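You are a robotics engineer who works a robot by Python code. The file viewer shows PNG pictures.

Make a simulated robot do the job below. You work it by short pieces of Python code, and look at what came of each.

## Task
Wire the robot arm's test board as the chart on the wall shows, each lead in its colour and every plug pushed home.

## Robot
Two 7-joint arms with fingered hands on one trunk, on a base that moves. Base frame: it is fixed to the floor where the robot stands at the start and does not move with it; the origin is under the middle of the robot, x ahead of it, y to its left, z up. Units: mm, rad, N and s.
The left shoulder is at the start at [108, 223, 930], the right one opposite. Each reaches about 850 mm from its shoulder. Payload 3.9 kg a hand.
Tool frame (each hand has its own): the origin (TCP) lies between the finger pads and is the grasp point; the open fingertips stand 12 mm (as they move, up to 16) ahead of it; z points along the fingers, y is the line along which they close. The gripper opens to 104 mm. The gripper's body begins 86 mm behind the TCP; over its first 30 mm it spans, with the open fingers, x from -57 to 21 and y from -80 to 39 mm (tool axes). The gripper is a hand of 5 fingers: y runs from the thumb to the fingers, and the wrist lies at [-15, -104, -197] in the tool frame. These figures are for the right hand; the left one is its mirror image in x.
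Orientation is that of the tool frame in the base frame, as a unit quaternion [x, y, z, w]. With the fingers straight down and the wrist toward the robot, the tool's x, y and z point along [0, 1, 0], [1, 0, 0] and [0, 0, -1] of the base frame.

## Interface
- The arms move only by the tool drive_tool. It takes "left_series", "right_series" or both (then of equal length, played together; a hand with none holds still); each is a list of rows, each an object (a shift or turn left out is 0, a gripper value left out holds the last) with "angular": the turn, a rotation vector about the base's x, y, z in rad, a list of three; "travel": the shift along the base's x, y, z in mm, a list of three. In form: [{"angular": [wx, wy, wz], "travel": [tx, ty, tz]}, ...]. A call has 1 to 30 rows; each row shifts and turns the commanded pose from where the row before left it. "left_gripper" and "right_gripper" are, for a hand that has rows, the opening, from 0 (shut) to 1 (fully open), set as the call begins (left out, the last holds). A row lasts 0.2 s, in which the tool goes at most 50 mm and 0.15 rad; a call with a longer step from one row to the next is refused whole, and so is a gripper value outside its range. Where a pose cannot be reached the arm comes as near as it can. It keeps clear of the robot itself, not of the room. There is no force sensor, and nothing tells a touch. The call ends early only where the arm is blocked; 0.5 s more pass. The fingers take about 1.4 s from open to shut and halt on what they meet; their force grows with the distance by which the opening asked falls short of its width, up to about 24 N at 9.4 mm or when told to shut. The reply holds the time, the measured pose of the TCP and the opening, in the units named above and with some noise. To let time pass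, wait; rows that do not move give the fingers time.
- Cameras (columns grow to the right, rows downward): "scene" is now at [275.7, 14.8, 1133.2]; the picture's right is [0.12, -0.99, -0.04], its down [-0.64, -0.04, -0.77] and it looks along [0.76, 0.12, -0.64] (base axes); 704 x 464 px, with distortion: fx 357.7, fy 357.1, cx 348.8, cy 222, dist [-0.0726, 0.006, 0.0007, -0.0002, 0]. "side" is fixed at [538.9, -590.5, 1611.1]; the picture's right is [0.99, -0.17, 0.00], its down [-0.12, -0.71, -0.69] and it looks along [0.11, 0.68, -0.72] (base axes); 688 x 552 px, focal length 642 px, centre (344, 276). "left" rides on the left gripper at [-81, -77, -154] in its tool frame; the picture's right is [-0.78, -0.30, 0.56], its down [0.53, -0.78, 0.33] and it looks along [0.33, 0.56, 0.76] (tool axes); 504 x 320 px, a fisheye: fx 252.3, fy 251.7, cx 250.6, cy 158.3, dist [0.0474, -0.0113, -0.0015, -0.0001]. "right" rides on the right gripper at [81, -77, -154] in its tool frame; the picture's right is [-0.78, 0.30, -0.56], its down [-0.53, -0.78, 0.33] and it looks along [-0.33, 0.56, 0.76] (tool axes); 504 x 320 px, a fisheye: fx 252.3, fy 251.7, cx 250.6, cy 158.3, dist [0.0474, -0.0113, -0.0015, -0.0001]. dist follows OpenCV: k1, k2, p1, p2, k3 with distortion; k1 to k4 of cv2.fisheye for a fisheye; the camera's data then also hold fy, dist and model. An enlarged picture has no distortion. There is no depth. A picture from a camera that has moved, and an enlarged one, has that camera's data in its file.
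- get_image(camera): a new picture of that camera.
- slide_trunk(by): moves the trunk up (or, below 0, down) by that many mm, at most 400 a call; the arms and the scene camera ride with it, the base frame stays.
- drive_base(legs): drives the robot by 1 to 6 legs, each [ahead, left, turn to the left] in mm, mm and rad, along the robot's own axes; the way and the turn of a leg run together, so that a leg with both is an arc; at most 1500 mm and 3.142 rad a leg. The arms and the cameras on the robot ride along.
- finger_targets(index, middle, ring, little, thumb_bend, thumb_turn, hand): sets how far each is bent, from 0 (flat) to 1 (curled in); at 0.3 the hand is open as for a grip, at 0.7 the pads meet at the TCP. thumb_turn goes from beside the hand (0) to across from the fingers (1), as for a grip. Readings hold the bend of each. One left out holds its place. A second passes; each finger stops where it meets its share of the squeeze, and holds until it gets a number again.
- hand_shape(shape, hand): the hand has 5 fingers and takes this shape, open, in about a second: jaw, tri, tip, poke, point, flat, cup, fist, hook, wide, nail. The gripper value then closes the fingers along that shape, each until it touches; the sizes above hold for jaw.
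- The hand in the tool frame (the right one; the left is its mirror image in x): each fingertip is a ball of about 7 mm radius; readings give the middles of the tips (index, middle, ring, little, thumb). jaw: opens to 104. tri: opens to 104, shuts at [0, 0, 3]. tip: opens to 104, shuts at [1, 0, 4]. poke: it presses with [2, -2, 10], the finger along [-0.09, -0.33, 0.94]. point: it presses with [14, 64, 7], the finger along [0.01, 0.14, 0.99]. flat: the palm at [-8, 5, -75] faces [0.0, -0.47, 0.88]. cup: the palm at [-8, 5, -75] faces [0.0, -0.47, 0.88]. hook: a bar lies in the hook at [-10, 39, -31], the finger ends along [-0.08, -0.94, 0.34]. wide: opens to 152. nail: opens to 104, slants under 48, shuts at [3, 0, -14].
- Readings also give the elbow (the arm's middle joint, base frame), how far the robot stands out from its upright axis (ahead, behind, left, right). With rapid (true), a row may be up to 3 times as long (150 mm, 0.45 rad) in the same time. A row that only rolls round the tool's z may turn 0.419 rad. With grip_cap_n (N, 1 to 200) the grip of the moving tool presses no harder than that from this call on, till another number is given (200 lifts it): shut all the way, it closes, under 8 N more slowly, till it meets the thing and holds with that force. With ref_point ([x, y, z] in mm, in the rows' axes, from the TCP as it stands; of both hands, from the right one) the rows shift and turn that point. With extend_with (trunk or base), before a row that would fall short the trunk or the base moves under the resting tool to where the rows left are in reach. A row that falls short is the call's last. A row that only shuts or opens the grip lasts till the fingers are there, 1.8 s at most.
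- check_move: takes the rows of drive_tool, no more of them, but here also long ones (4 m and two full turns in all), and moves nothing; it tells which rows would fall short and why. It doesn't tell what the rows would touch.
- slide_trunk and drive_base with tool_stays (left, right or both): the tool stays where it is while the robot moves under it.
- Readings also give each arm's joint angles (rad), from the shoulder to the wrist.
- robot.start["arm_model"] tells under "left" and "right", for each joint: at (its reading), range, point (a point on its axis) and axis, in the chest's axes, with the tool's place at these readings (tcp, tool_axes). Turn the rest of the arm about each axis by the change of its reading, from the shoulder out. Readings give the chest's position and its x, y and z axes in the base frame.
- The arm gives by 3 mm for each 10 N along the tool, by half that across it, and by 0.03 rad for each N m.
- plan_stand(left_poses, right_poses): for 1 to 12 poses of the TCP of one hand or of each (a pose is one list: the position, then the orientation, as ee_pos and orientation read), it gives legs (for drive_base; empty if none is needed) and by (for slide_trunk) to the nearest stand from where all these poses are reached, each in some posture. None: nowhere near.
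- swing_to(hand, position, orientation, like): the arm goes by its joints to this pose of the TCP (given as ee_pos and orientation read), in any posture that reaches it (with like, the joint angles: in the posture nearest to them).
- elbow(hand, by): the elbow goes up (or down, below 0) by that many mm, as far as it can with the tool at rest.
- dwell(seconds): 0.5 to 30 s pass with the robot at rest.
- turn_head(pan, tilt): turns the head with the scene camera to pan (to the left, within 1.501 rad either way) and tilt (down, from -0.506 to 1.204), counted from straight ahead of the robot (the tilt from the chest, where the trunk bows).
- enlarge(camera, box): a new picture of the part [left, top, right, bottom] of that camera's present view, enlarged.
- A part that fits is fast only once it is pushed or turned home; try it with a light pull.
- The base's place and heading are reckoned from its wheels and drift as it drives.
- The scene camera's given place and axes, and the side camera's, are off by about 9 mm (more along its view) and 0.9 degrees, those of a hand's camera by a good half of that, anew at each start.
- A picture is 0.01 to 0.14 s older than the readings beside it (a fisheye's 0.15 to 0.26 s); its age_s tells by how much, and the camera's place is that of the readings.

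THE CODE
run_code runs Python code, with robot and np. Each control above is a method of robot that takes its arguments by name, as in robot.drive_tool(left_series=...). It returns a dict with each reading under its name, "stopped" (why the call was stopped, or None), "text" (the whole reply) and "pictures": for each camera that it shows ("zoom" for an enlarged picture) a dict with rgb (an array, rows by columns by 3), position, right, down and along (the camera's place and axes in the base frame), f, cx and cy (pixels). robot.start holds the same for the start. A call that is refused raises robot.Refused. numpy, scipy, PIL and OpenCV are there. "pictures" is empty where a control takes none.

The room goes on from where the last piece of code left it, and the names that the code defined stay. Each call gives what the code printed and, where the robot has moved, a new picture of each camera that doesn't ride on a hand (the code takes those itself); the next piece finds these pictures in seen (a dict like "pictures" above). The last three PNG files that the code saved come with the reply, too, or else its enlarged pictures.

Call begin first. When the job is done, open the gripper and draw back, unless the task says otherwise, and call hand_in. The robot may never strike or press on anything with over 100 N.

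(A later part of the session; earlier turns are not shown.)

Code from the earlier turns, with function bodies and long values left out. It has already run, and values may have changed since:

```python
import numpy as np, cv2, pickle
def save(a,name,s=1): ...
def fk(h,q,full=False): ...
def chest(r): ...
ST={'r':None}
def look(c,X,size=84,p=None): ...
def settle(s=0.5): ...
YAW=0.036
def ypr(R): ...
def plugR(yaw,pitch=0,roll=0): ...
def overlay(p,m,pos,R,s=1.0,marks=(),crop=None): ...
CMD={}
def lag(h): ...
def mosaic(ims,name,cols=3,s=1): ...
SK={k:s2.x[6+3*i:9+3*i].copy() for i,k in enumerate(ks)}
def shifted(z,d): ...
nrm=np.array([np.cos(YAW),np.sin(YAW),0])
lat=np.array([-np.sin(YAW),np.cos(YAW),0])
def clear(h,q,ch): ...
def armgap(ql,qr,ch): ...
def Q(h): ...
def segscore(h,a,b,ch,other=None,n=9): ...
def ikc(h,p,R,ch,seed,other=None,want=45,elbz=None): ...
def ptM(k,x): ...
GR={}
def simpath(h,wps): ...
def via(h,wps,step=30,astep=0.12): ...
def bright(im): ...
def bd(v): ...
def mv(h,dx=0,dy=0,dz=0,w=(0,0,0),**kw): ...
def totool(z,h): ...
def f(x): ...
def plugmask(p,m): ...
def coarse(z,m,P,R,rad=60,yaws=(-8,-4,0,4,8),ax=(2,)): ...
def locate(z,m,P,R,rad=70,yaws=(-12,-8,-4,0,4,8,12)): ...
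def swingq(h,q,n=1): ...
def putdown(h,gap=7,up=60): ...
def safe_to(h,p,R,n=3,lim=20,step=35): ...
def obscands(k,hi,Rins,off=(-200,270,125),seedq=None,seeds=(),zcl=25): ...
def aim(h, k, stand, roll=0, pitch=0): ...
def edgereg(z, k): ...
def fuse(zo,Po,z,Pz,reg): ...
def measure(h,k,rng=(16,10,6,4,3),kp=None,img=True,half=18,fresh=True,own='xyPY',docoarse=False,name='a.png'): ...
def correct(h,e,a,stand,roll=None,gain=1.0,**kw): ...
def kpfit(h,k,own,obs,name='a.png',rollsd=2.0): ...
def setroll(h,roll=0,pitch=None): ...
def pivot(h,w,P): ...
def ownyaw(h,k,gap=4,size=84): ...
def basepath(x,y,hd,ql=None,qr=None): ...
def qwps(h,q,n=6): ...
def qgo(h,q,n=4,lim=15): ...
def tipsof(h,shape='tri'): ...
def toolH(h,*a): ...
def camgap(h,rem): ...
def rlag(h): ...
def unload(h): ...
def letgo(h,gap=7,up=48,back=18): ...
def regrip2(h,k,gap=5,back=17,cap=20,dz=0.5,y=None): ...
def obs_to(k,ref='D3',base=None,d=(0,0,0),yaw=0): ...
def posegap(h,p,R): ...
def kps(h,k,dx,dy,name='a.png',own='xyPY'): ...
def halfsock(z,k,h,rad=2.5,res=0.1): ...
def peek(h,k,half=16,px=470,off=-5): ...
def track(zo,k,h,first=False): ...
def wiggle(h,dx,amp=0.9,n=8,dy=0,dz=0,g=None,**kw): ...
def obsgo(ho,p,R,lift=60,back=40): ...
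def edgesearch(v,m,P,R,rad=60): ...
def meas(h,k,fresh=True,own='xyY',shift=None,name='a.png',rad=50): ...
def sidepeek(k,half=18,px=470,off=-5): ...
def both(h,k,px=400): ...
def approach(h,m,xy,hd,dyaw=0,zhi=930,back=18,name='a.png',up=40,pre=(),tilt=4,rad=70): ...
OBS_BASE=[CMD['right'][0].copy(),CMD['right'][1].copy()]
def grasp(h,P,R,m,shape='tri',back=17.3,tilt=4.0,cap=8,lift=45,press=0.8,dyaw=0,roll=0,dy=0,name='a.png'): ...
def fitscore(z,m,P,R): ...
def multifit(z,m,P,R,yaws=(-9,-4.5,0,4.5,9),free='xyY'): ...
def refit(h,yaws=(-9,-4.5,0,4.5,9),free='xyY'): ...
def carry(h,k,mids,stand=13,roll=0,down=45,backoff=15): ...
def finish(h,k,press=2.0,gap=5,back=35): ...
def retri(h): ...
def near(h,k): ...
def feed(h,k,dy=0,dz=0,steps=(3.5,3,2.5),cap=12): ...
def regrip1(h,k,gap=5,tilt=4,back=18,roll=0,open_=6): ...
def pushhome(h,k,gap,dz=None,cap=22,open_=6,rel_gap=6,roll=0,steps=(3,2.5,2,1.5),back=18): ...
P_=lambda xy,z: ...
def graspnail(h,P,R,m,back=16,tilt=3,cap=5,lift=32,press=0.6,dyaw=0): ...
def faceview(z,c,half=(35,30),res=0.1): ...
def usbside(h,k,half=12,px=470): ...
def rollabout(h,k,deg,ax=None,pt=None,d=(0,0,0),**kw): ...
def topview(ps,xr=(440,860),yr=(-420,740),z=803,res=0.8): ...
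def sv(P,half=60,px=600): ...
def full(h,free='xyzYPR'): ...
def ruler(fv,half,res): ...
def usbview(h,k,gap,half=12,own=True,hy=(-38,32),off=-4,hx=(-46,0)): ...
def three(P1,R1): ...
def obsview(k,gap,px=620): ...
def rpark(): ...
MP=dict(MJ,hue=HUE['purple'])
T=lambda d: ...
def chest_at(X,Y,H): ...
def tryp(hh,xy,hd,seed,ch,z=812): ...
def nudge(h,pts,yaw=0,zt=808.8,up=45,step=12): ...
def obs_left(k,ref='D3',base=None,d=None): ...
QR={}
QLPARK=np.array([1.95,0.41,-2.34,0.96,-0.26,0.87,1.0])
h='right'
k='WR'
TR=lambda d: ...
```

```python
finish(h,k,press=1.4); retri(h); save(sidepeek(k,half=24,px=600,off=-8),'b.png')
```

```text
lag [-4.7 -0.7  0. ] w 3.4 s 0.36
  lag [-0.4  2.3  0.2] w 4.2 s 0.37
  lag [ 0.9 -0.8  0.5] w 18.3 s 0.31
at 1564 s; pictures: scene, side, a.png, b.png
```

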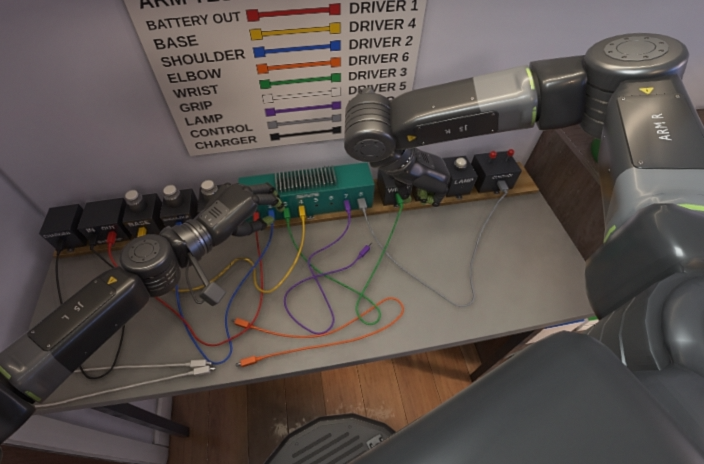

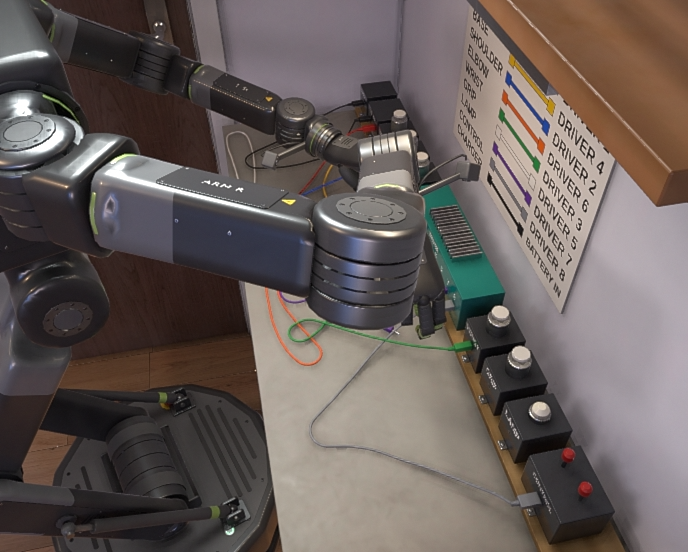

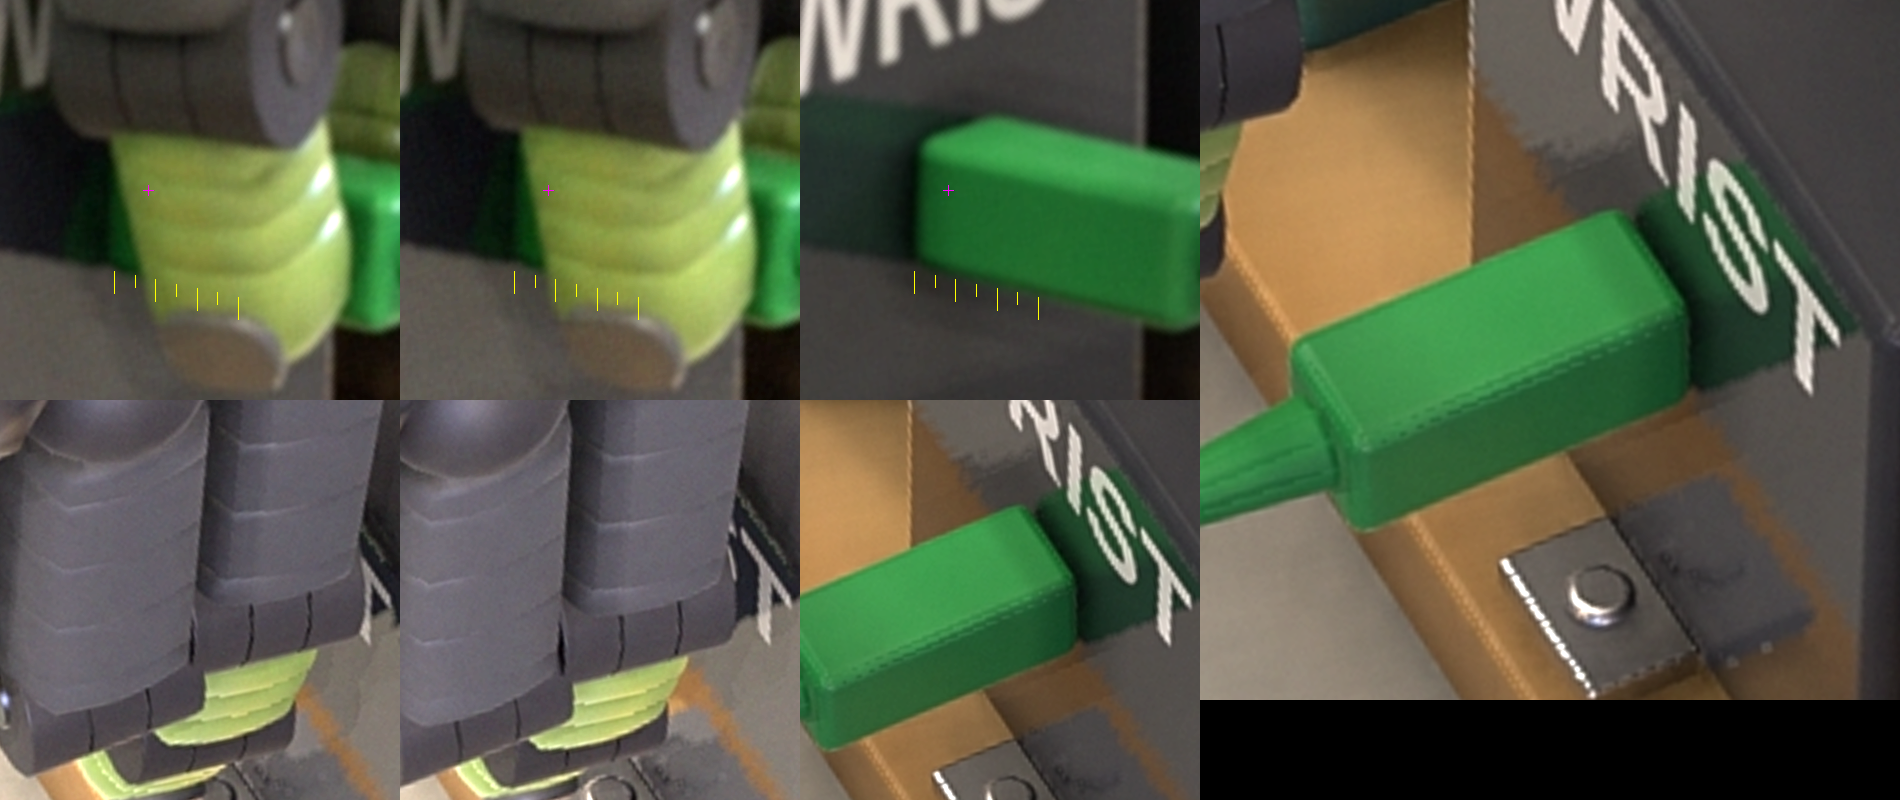

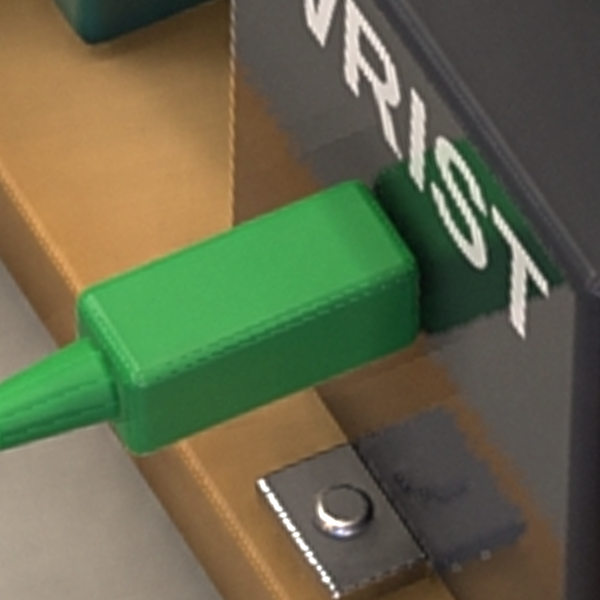

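```python
ch3=chest(ST['r'])
qa,e_=ikc('left',np.array([730,330,990.]),CMD['left'][1],ch3,[1.5,0.5,-2.0,1.5,-0.3,0.3,1.4],want=70); print(qa,e_,clear('left',qa,ch3),segscore('left',Q('left'),qa,ch3,Q('right')),armgap(qa,QR['purple'],ch3))
print(segscore('left',Q('left'),QLPARK,ch3,Q('right'),n=15),armgap(QLPARK,QR['purple'],ch3))
```

```text
[ 1.74  0.46 -2.42  1.53  1.34  0.66  0.32] 0.01176886280895144 (np.float64(66.51448821642339), 'left') 35.75695320265804 107.35207818786313
24.168996336412974 294.6372310386258
at 1564 s; pictures: none, as the robot has not moved
```

```python
p0,R0=CMD['left']; wps=[(p0+[-5,-15,70],R0)]
assert simpath('left',wps); via('left',wps,step=20); settle(); print(Q('left'),clear('left',Q('left'),ch3))
print(segscore('left',Q('left'),QLPARK,ch3,Q('right'),n=15))
for s in np.linspace(0,1,7):
    q=Q('left')*(1-s)+QLPARK*s; x,Rr=fk('left',q); print(q,(ch3[1]@x+ch3[0]).round(),clear('left',q,ch3),round(armgap(q,QR['purple'],ch3)))
```

```text
[(103, (30, 'handle'), np.float64(0.0))] [ 1.16  0.44 -1.55  1.6  -0.56  0.01  1.72] ['every row is in reach']
[ 1.15  0.45 -1.54  1.6  -0.53  0.01  1.68] (np.float64(31.95866841074205), 'handle')
31.95866841074205
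[ 1.15  0.45 -1.54  1.6  -0.53  0.01  1.68] [730. 205. 985.] (np.float64(31.95866841074205), 'handle') -16
[ 1.28  0.44 -1.68  1.5  -0.49  0.15  1.57] [742. 235. 963.] (np.float64(49.70867106784931), 'handle') 5
[ 1.42  0.43 -1.81  1.39 -0.44  0.29  1.46] [757. 280. 953.] (np.float64(52.86487833471536), 'knobs') 46
[ 1.55  0.43 -1.94  1.28 -0.4   0.44  1.34] [773. 336. 958.] (np.float64(42.51835825944164), 'knobs') 97
[ 1.68  0.42 -2.07  1.17 -0.35  0.58  1.23] [787. 400. 980.] (np.float64(52.10353202872919), 'knobs') 157
[ 1.82  0.42 -2.21  1.07 -0.31  0.73  1.11] [ 797.  467. 1020.] (np.float64(68.7931459723322), 'back') 224
[ 1.95  0.41 -2.34  0.96 -0.26  0.87  1.  ] [ 800.  534. 1077.] (np.float64(67.95180269442041), 'back') 295
at 1566 s; pictures: scene, side
```

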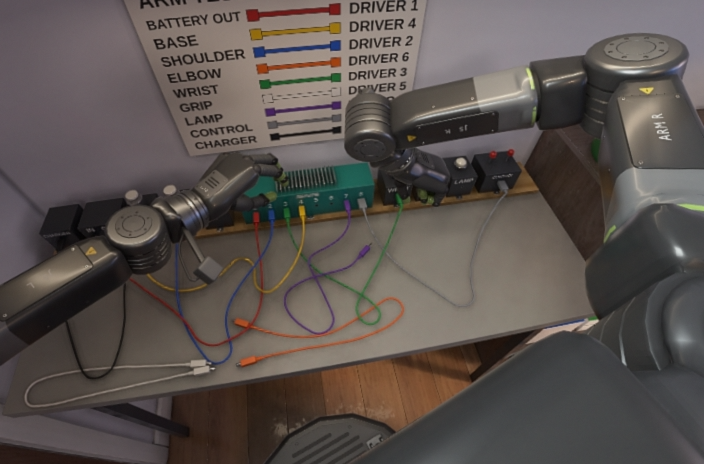

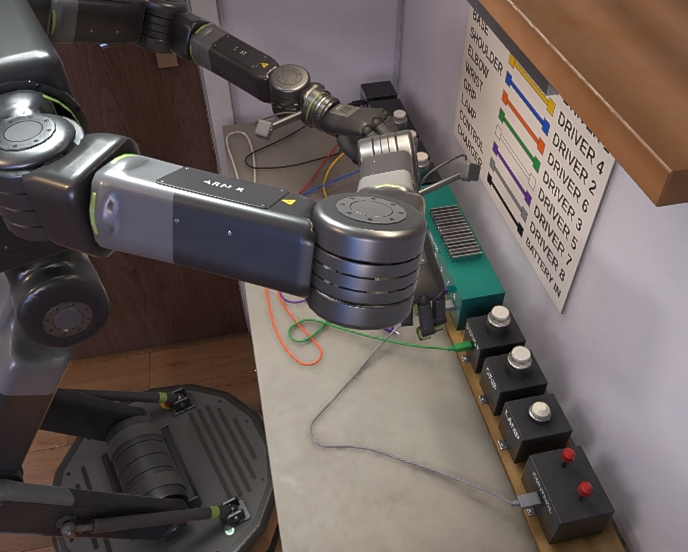

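```python
QLMID=np.array([1.72,0.45,-2.0,1.35,-0.38,0.45,1.3]); x,Rr=fk('left',QLMID); print((ch3[1]@x+ch3[0]).round(),clear('left',QLMID,ch3),segscore('left',Q('left'),QLMID,ch3,Q('right'),n=15),armgap(QLMID,QR['purple'],ch3))
qgo('left',QLMID,n=4,lim=28); settle()
zc=look('scene',[700,40,805],78); save(bright(topview([zc],xr=(640,770),yr=(-30,110),res=0.25,z=804)),'b.png')
P1,R1=approach(h,MP,(706,36),-43,zhi=915); print(P1,ypr(R1))
```

```text
[ 780.  346. 1025.] (np.float64(73.46984745245197), 'left') 31.95866841074205 109.0921585587297
   [ 1.28  0.45 -1.65  1.54 -0.57  0.12  1.65] 48 handle
   [ 1.41  0.46 -1.73  1.49 -0.61  0.24  1.62] 72 handle
   [ 1.48  0.47 -1.74  1.42 -0.73  0.38  1.61] 70 left
   [ 1.58  0.49 -1.77  1.36 -0.77  0.51  1.55] 64 left
[(99, (80, 'back'), np.float64(0.0)), (97, (85, 'back'), np.float64(0.0))] [ 1.34  0.59 -1.8   1.45 -1.52  1.81  0.44] ['every row is in reach']
fit n 123 inl 0.93 pos [705.73  40.73 804.  ] ypr [-46.61  -0.     0.  ] {}
[ 1.45  0.56 -1.97  1.45 -1.42  1.7   0.43] (np.float64(30.979815257653513), 'table')
[705.73  40.73 804.  ] [-46.61  -0.     0.  ]
at 1573 s; pictures: scene, side, b.png, a.png
```

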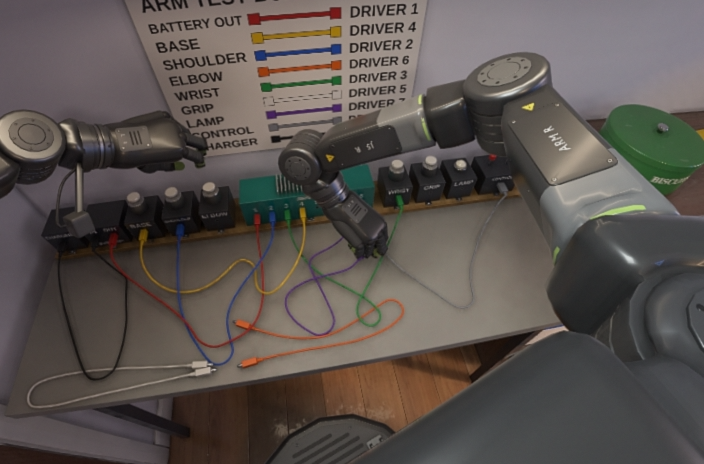

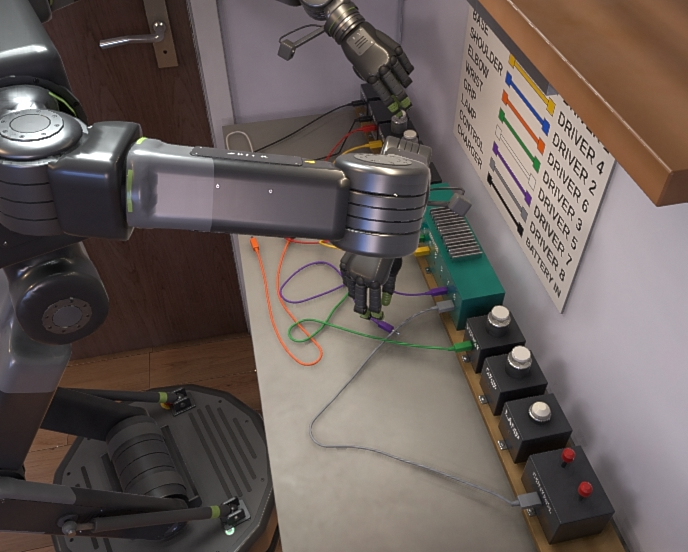

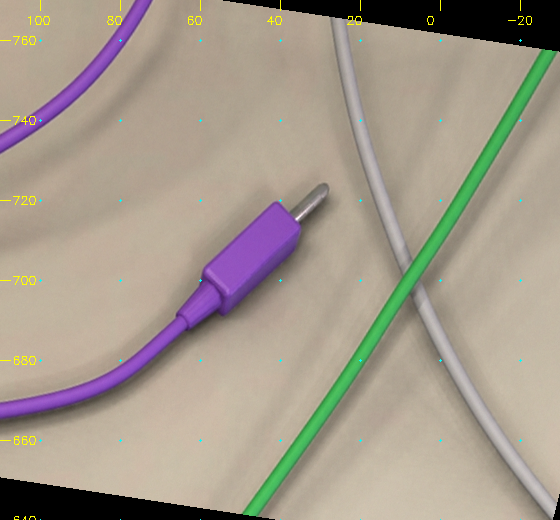

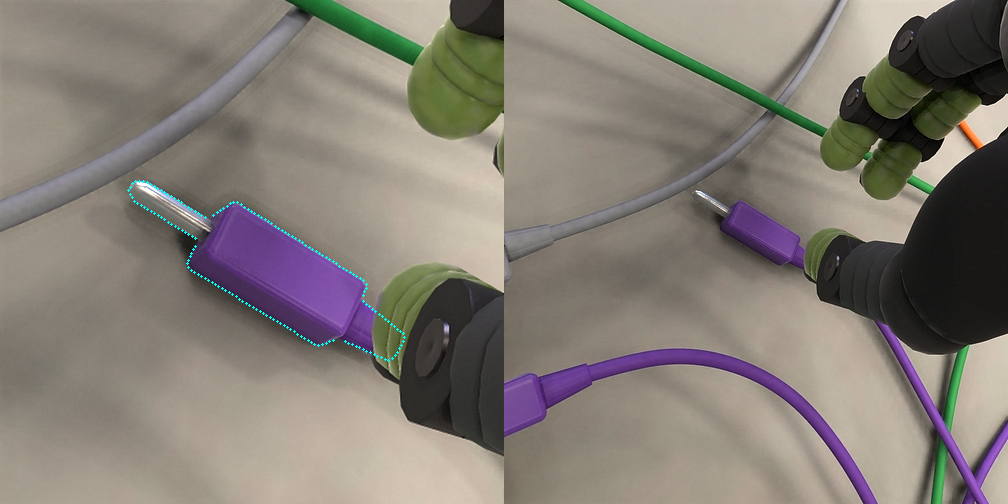

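```python
grasp(h,P1,R1,MP,back=17.3,tilt=4,lift=60)
```

```text
descend [(810.0, 1.4), (808.5, 1.1), (807.0, 1.2), (805.5, 2.6)] contact 808.1500000000001
fit n 92 inl 0.99 pos [705.22  39.79 804.  ] ypr [-46.91  -0.     0.  ] {}
width 7.5
multifit 173 [706.47  38.53 861.59] [-46.9  -0.    0. ]
[-20.16  23.09 191.86]
at 1582 s; pictures: scene, side, a.png
```

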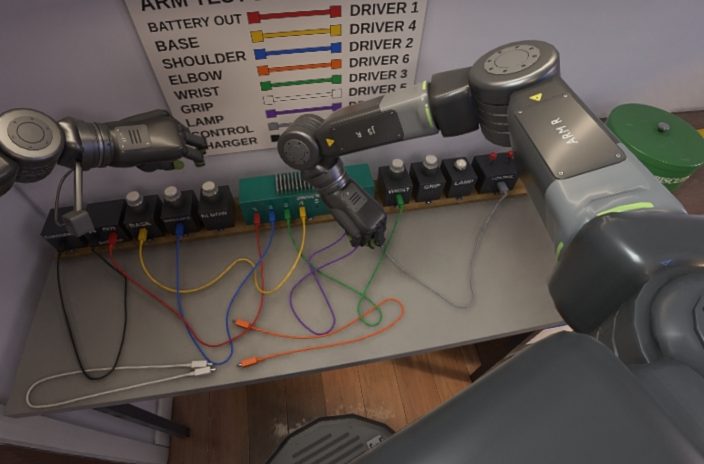

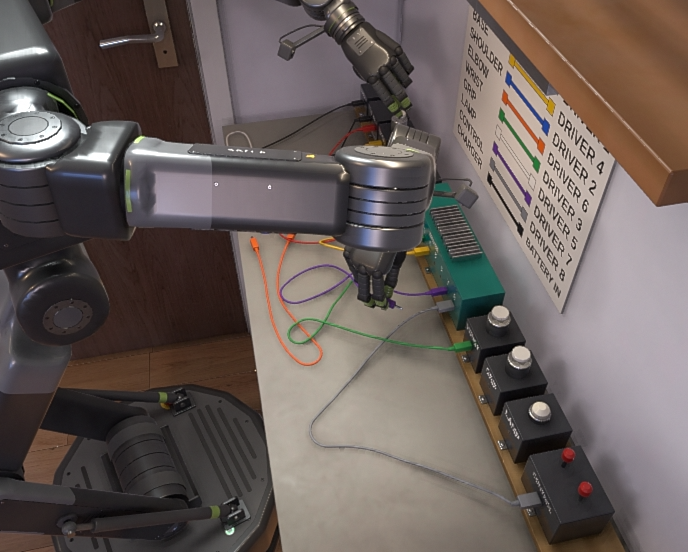

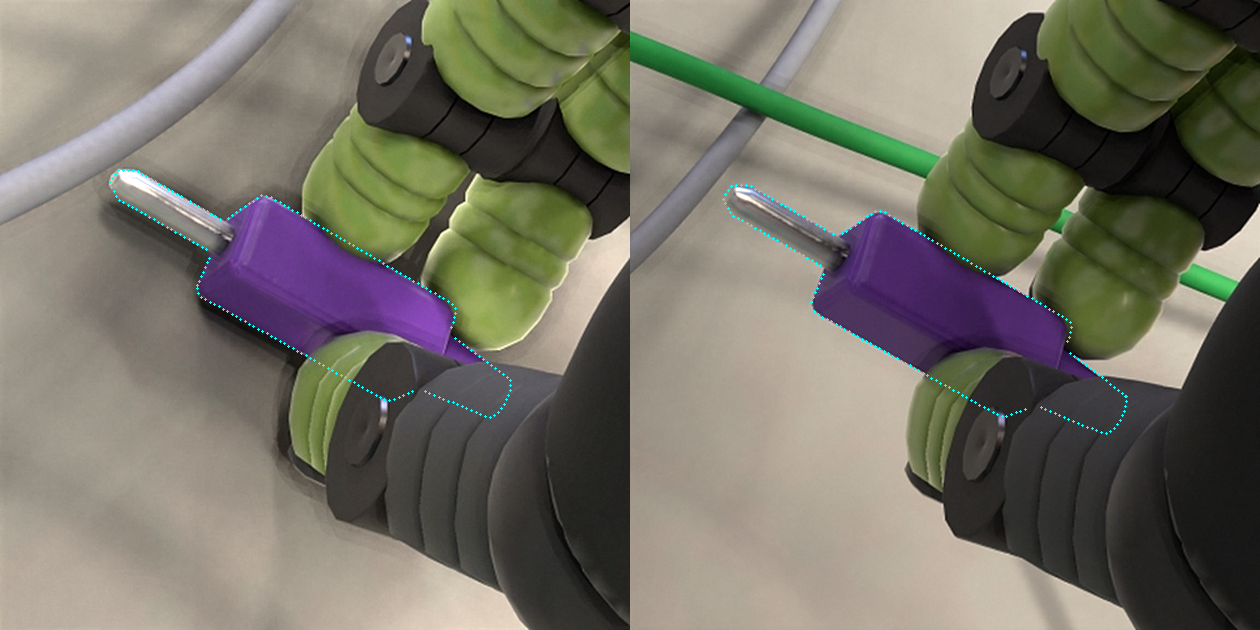

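```python
k='LA'; wps=[(np.array([670,20,930.]),TR(-47)),(np.array([640,-120,960.]),TR(-45)),(np.array([640,-260,950.]),TR(-35))]
assert simpath(h,wps); via(h,wps,step=20); settle(); im=refit(h)
zc=look('scene',[640,40,803],220); mosaic([im,cv2.resize(bright(zc['rgb']),(630,630))],'a.png'); print(ST['r']['right_width'])
```

```text
[(106, (84, 'back'), np.float64(0.0)), (167, (105, 'shelf'), np.float64(0.0)), (308, (138, 'back'), np.float64(0.0))] [ 1.8   1.55 -2.09  1.96 -1.86  1.92 -0.17] ['every row is in reach']
multifit 199 [ 656.04 -271.31  941.75] [-34.9  -0.1   0.1]
[-20.12  23.43 191.72]
6.4
at 1587 s; pictures: scene, side, a.png
```

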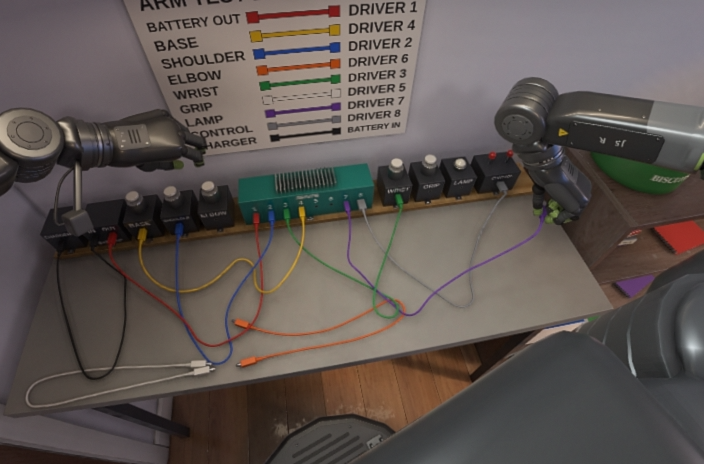

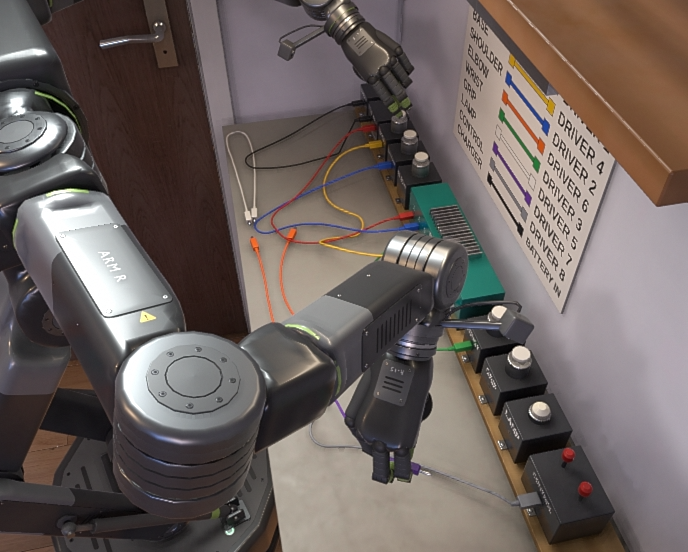

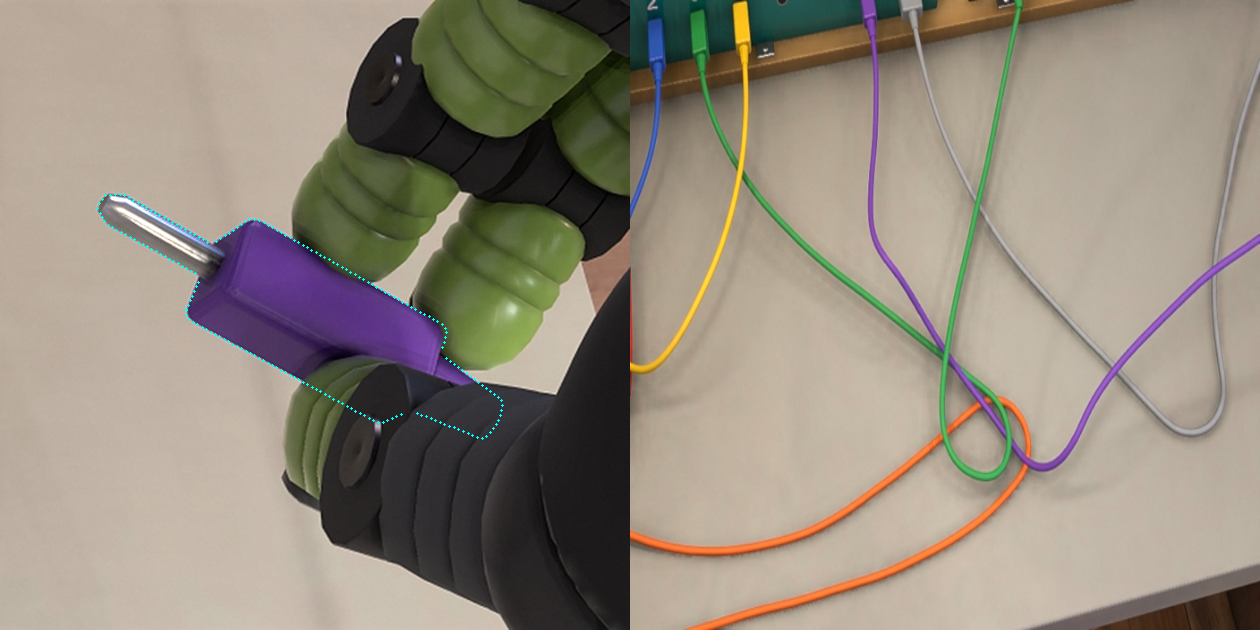

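```python
p,R=aim(h,k,12); wps=[(p-nrm*30+[0,0,60],R)]; assert simpath(h,wps); via(h,wps,step=20); settle()
po,Ro=obs_left(k,'BASE',OBS_BASE,d=-lat*15+[0,0,5]); ch3=chest(ST['r'])
qv,_=ikc('left',po+[-15,20,60],Ro,ch3,[1.2,0.2,-1.6,1.5,-0.4,-0.2,1.4],want=70); print(qv,clear('left',qv,ch3),segscore('left',Q('left'),qv,ch3,Q('right'),n=15))
qgo('left',qv,n=4,lim=28)
wps=[(po,Ro)]; assert simpath('left',wps); via('left',wps,step=20,astep=0.08); settle(); print(Q('left'),clear('left',Q('left'),ch3))
im=refit(h); e,a=carry(h,k,[],stand=11)
```

```text
[(337, (82, 'back'), np.float64(0.0))] [ 1.63  1.28 -2.04  1.86 -2.11  1.67 -0.56] ['every row is in reach']
[ 1.13  0.18 -1.6   1.54 -0.31 -0.2   1.45] (np.float64(96.057880532183), 'boxes') 64.88482073351929
   [ 1.45  0.41 -1.71  1.41 -0.72  0.34  1.57] 85 left
   [ 1.34  0.34 -1.67  1.45 -0.66  0.16  1.61] 84 knobs
   [ 1.25  0.26 -1.66  1.5  -0.6  -0.04  1.65] 87 knobs
   [ 1.18  0.18 -1.68  1.54 -0.5  -0.23  1.7 ] 97 boxes
[(130, (91, 'boxes'), np.float64(0.0))] [ 0.95  0.07 -1.51  1.31 -0.69 -0.07  1.64] ['every row is in reach']
[ 0.96  0.07 -1.52  1.31 -0.65 -0.08  1.62] (np.float64(48.14438189889657), 'boxes')
multifit 162 [ 754.36 -194.03  904.61] [1.3 0.2 0.1]
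[-20.15  23.4  191.72]
hand ypr [ 1.3  4.1 -0.1]
[(132, (66, 'back'), np.float64(0.0)), (103, (45, 'boxes'), np.float64(0.0))] [ 1.47  1.15 -2.02  1.64 -2.12  1.52 -0.56] ['every row is in reach']
sock 0.88 tip [-8.49  2.51  1.42] ypr [ 0.8  0.2 -0.1] own shift [-0.  -0.7  0.3] edge (2.5, 29, 29) w 6.2 depth 189.1
at 1598 s; pictures: scene, side, a.png
```

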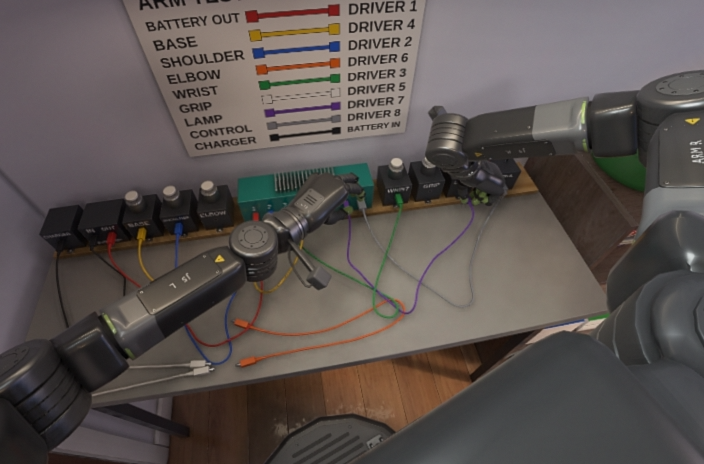

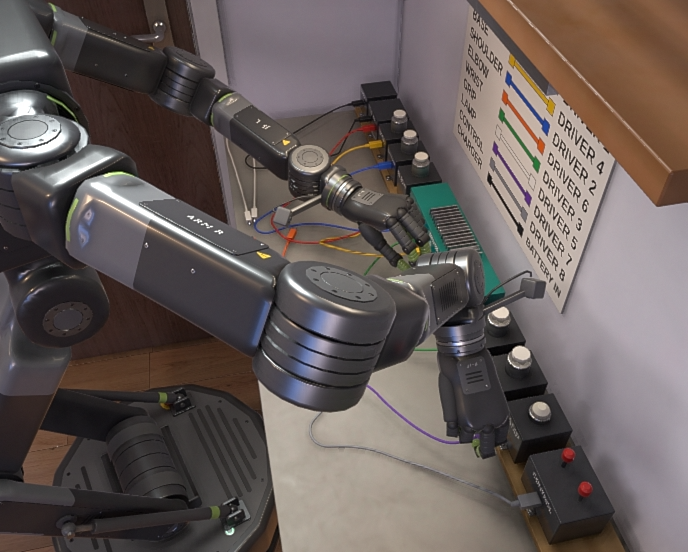

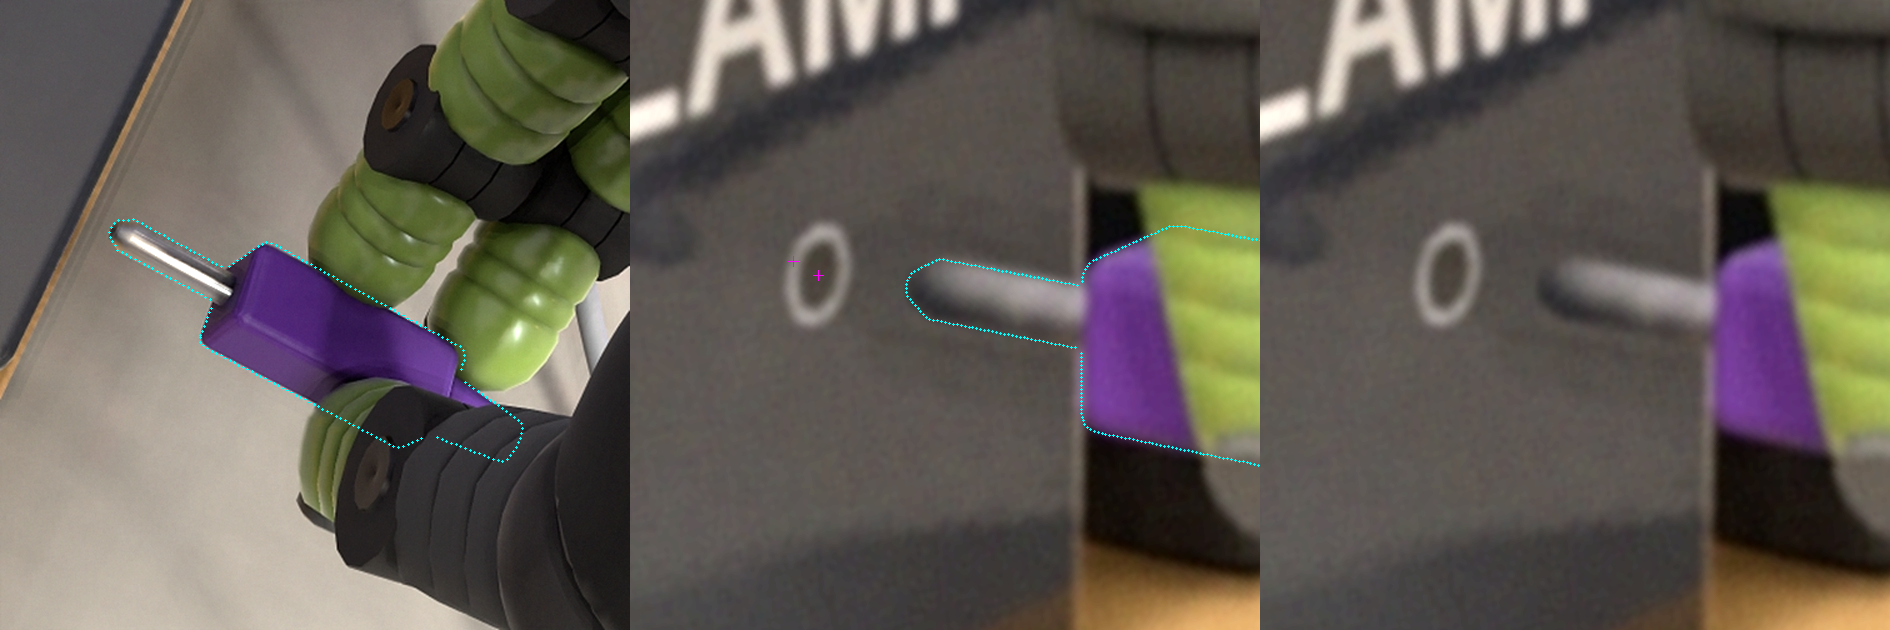

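```python
correct(h,np.array([-9.0,2.0,1.25]),a*np.array([1,0,0]),3.0); mosaic([peek(h,k,half=12,px=800,off=-2)],'a.png')
```

```text
lag [0.7 1.7 0.3] w 6.2 s 0.83
at 1599 s; pictures: scene, side, a.png
```

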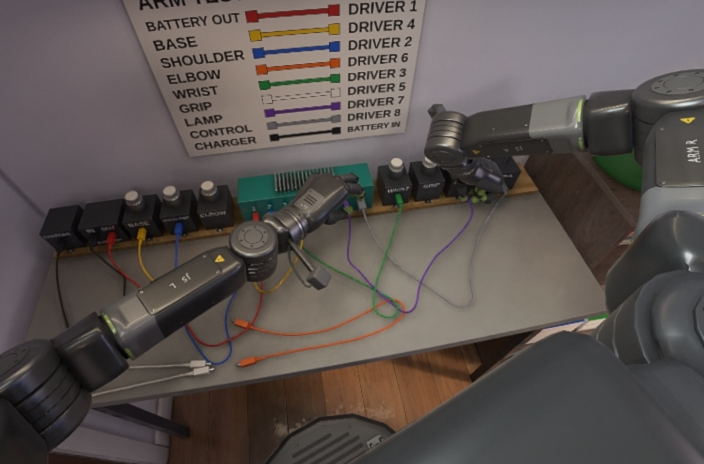

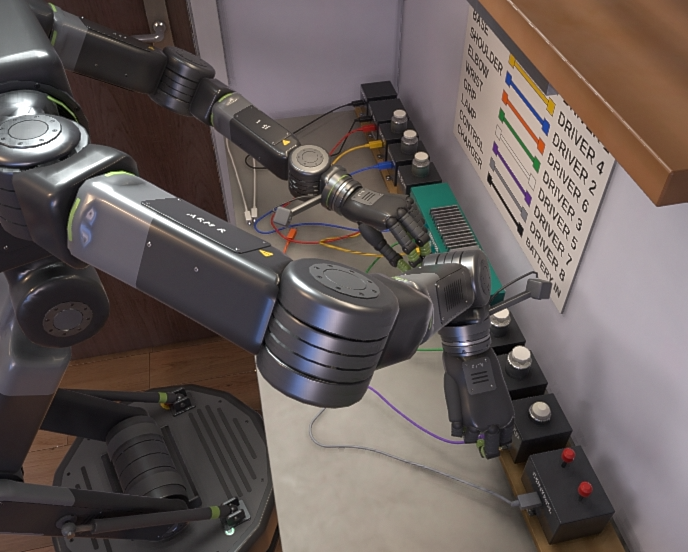

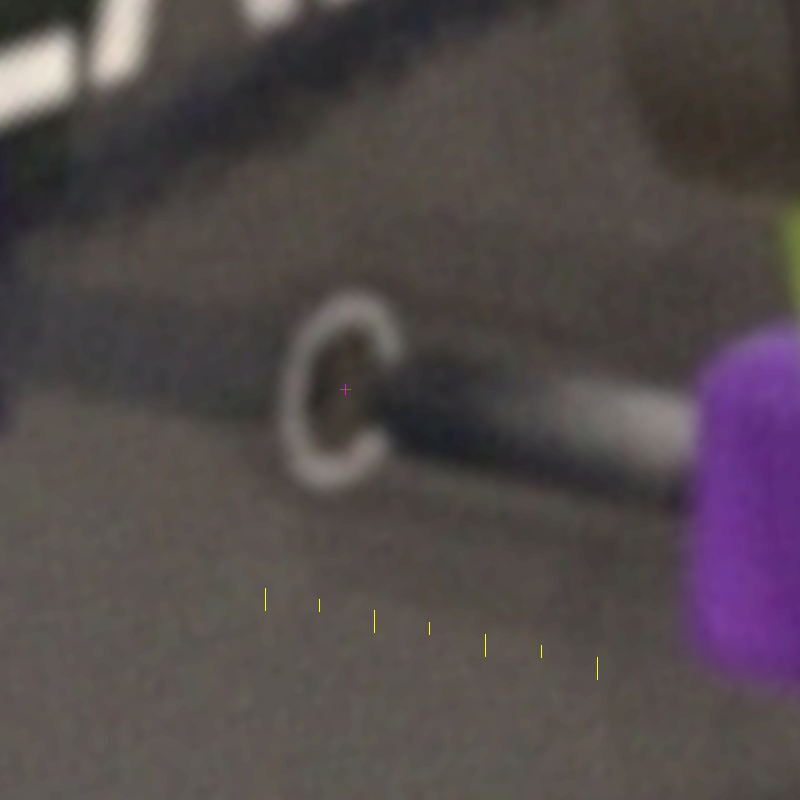

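```python
feed(h,k,0.0,0.0,steps=(3.0,3.0,3,3),cap=10)
```

```text
lag [1.6 1.  0.9] w 6.2 s 0.78
  lag [ 0.2  1.4 -0.8] w 6.2 s 0.73
  lag [-0.4  0.6  0. ] w 6.2 s 0.70
  lag [-1.6  0.3 -1.2] w 5.5 s 0.69
at 1608 s; pictures: scene, side, a.png
```

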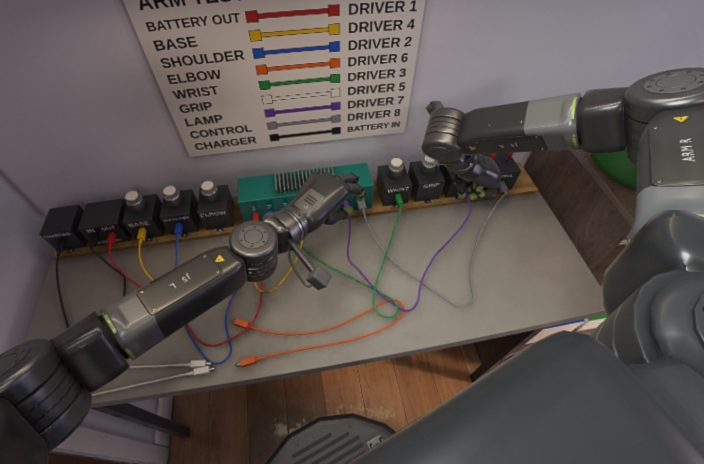

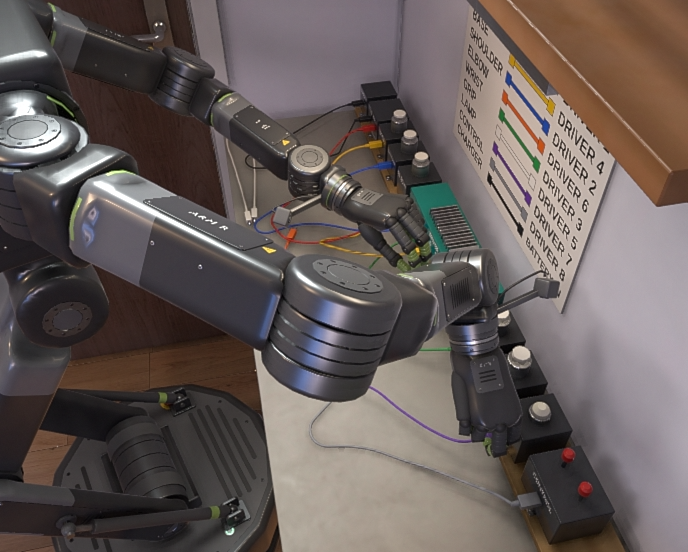

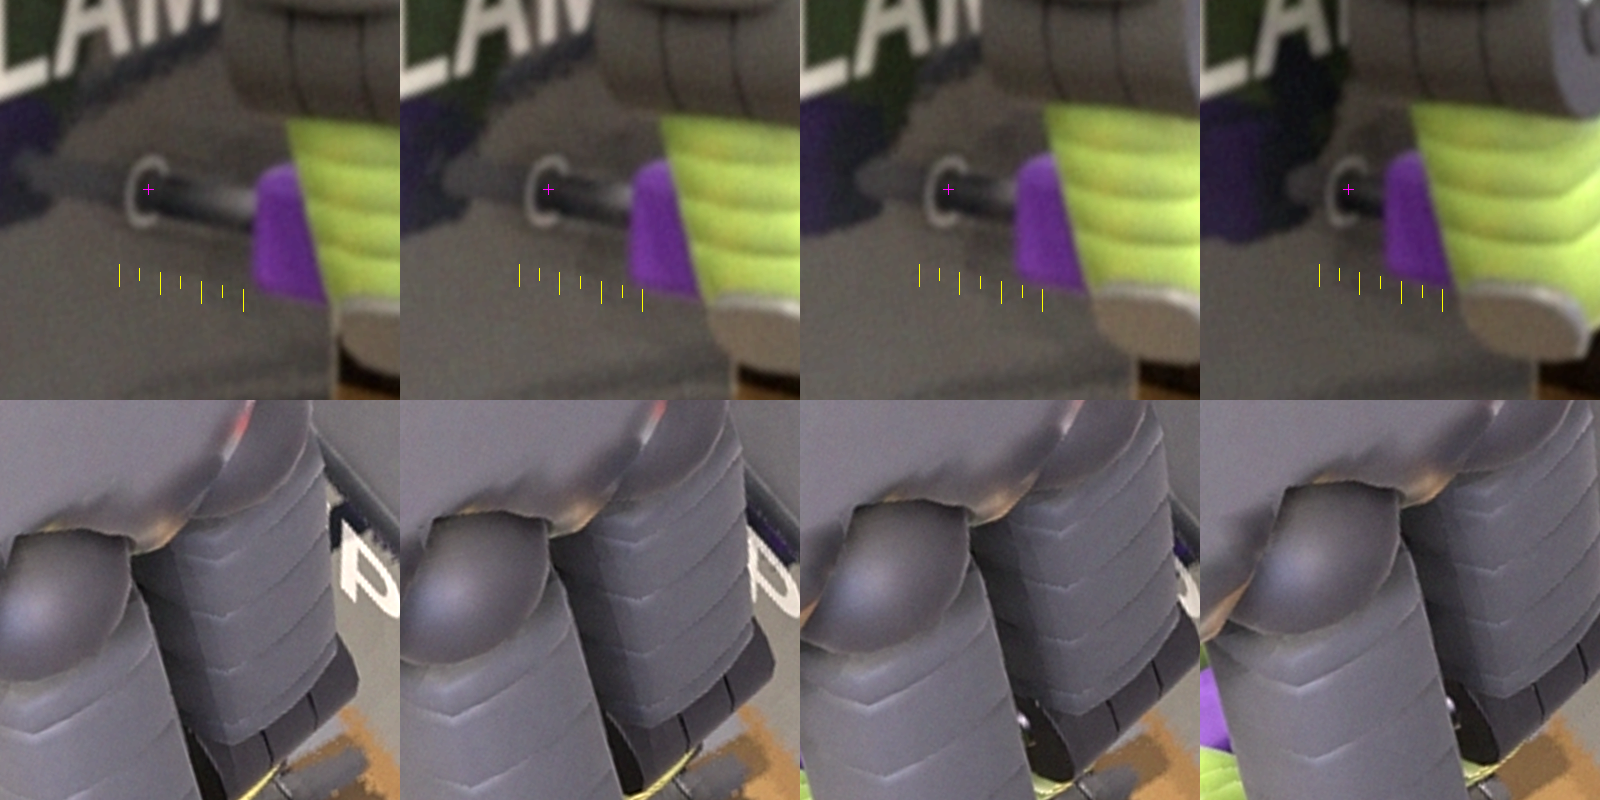

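```python
wiggle(h,1.8,amp=0.7); im=both(h,k); pushhome(h,k,5.2)
```

```text
lag [-2.3 -0.2  0.4] w 5.5 s 0.63
multifit 140 [ 805.92 -193.16  845.2 ] [ 1.8 -0.   0. ]
plug [-5.7 -0.2  0. ] yaw 0.3 edge (1.8987179487179482, 39, 42)
  lag [-1.6  0.7 -0.2] w 6.1 s 0.64
  lag [-2.7 -0.1  0.8] w 6.0 s 0.63
  lag [-2.7 -1.1  0.1] w 5.7 s 0.58
  lag [-5.9 -1.1  0.6] w 6.1 s 0.55
at 1631 s; pictures: scene, side, b.png, a.png
```

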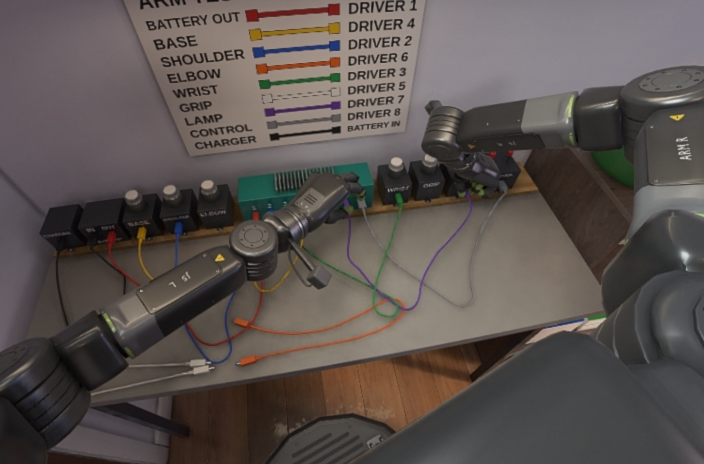

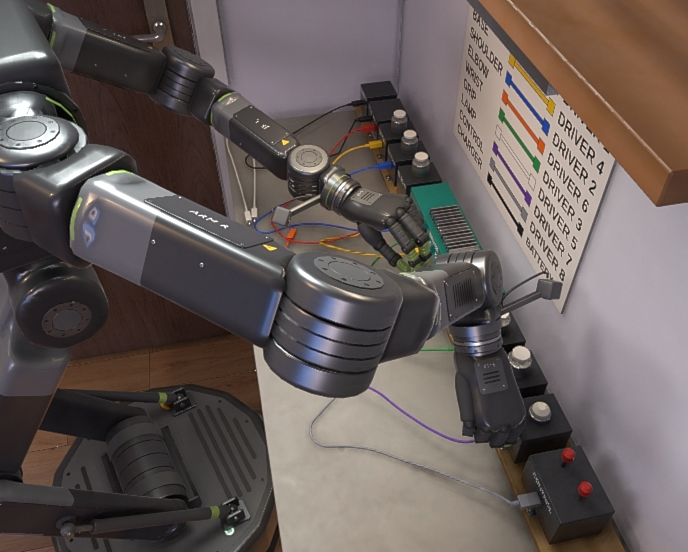

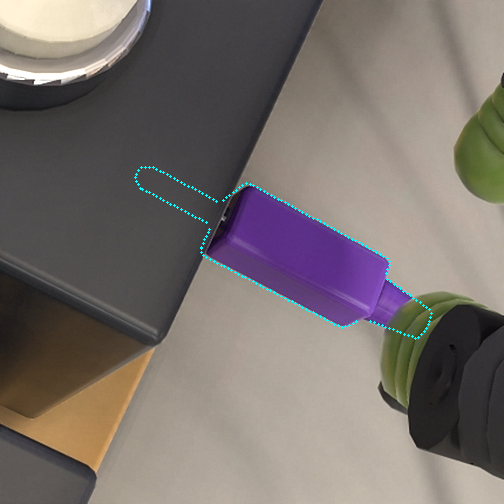

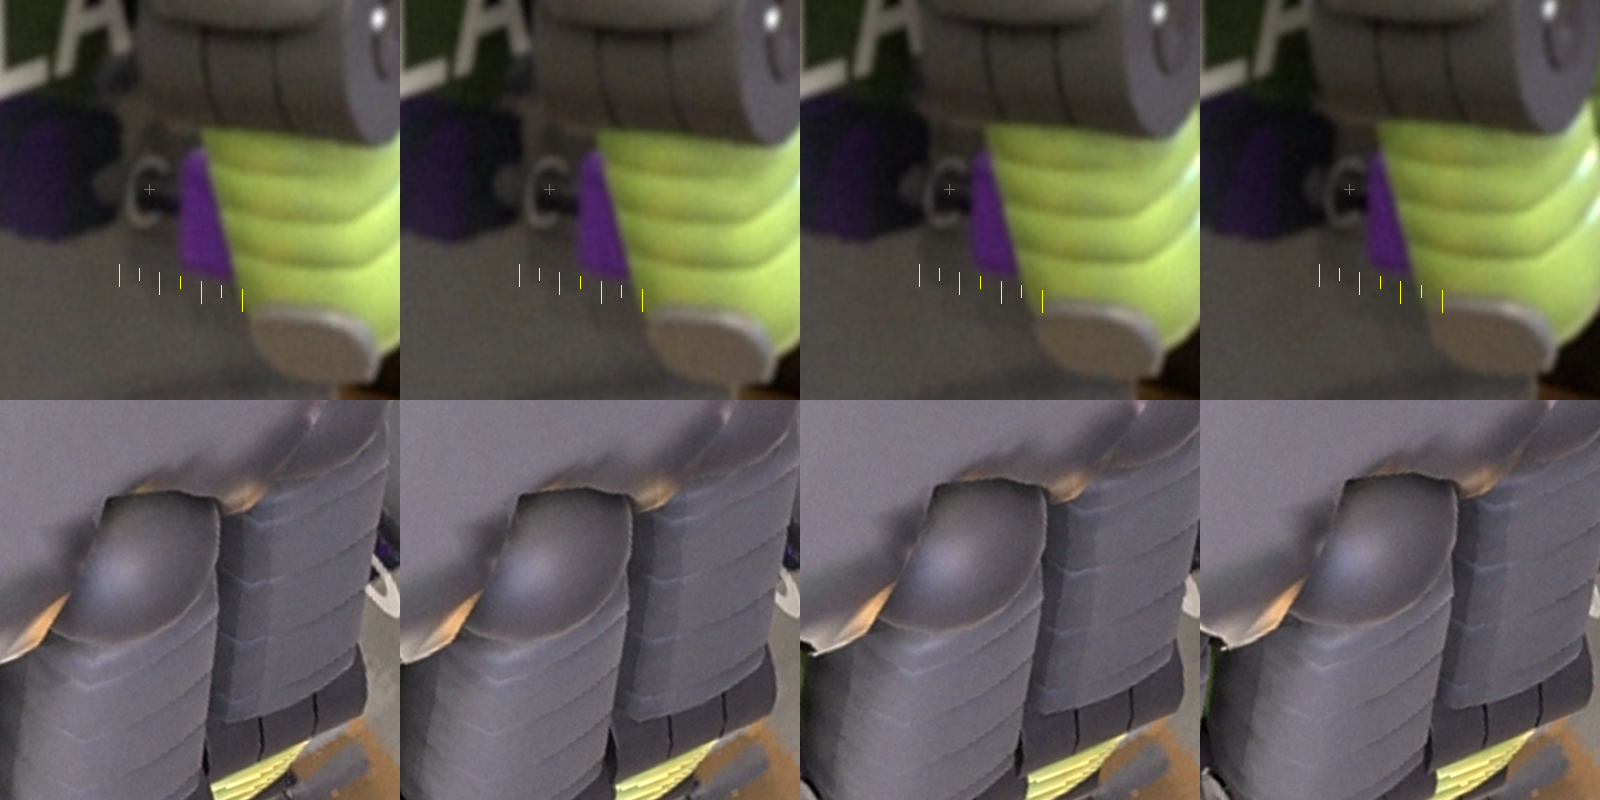

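```python
def ownfit(h,k,gap):
    z=look(h,SK[k]-nrm*15,84); er=edgereg(z,k); ex=er[0] if er and abs(er[0])<5 else 0; z2=shifted(z,nrm*ex); m=GR[h]['m']
    P,R=multifit(z2,m,SK[k]-nrm*gap+lat*(-2 if h=='left' else 0),plugR(YAW),yaws=(-4,0,4))
    print('plug',bd(P-SK[k]).round(1),'yaw',round(ypr(R)[0]-np.degrees(YAW),1),'edge',er,'lag',bd(lag(h)).round(1))
    return overlay(dict(z2,rgb=bright(z['rgb'])),m,P,R,1.25)
mosaic([ownfit(h,k,4.6),peek(h,k,half=24,px=630,off=-14)],'a.png')
```

```text
multifit 82 [ 806.87 -192.73  845.2 ] [ 4.3 -0.   0. ]
plug [-4.7  0.2  0. ] yaw 2.8 edge (2.2476190476190476, 42, 42) lag [-5.9 -1.1  0.6]
  lag [-5.9 -1.1  0.6] w 6.1 s 0.52
at 1632 s; pictures: scene, side, a.png
```

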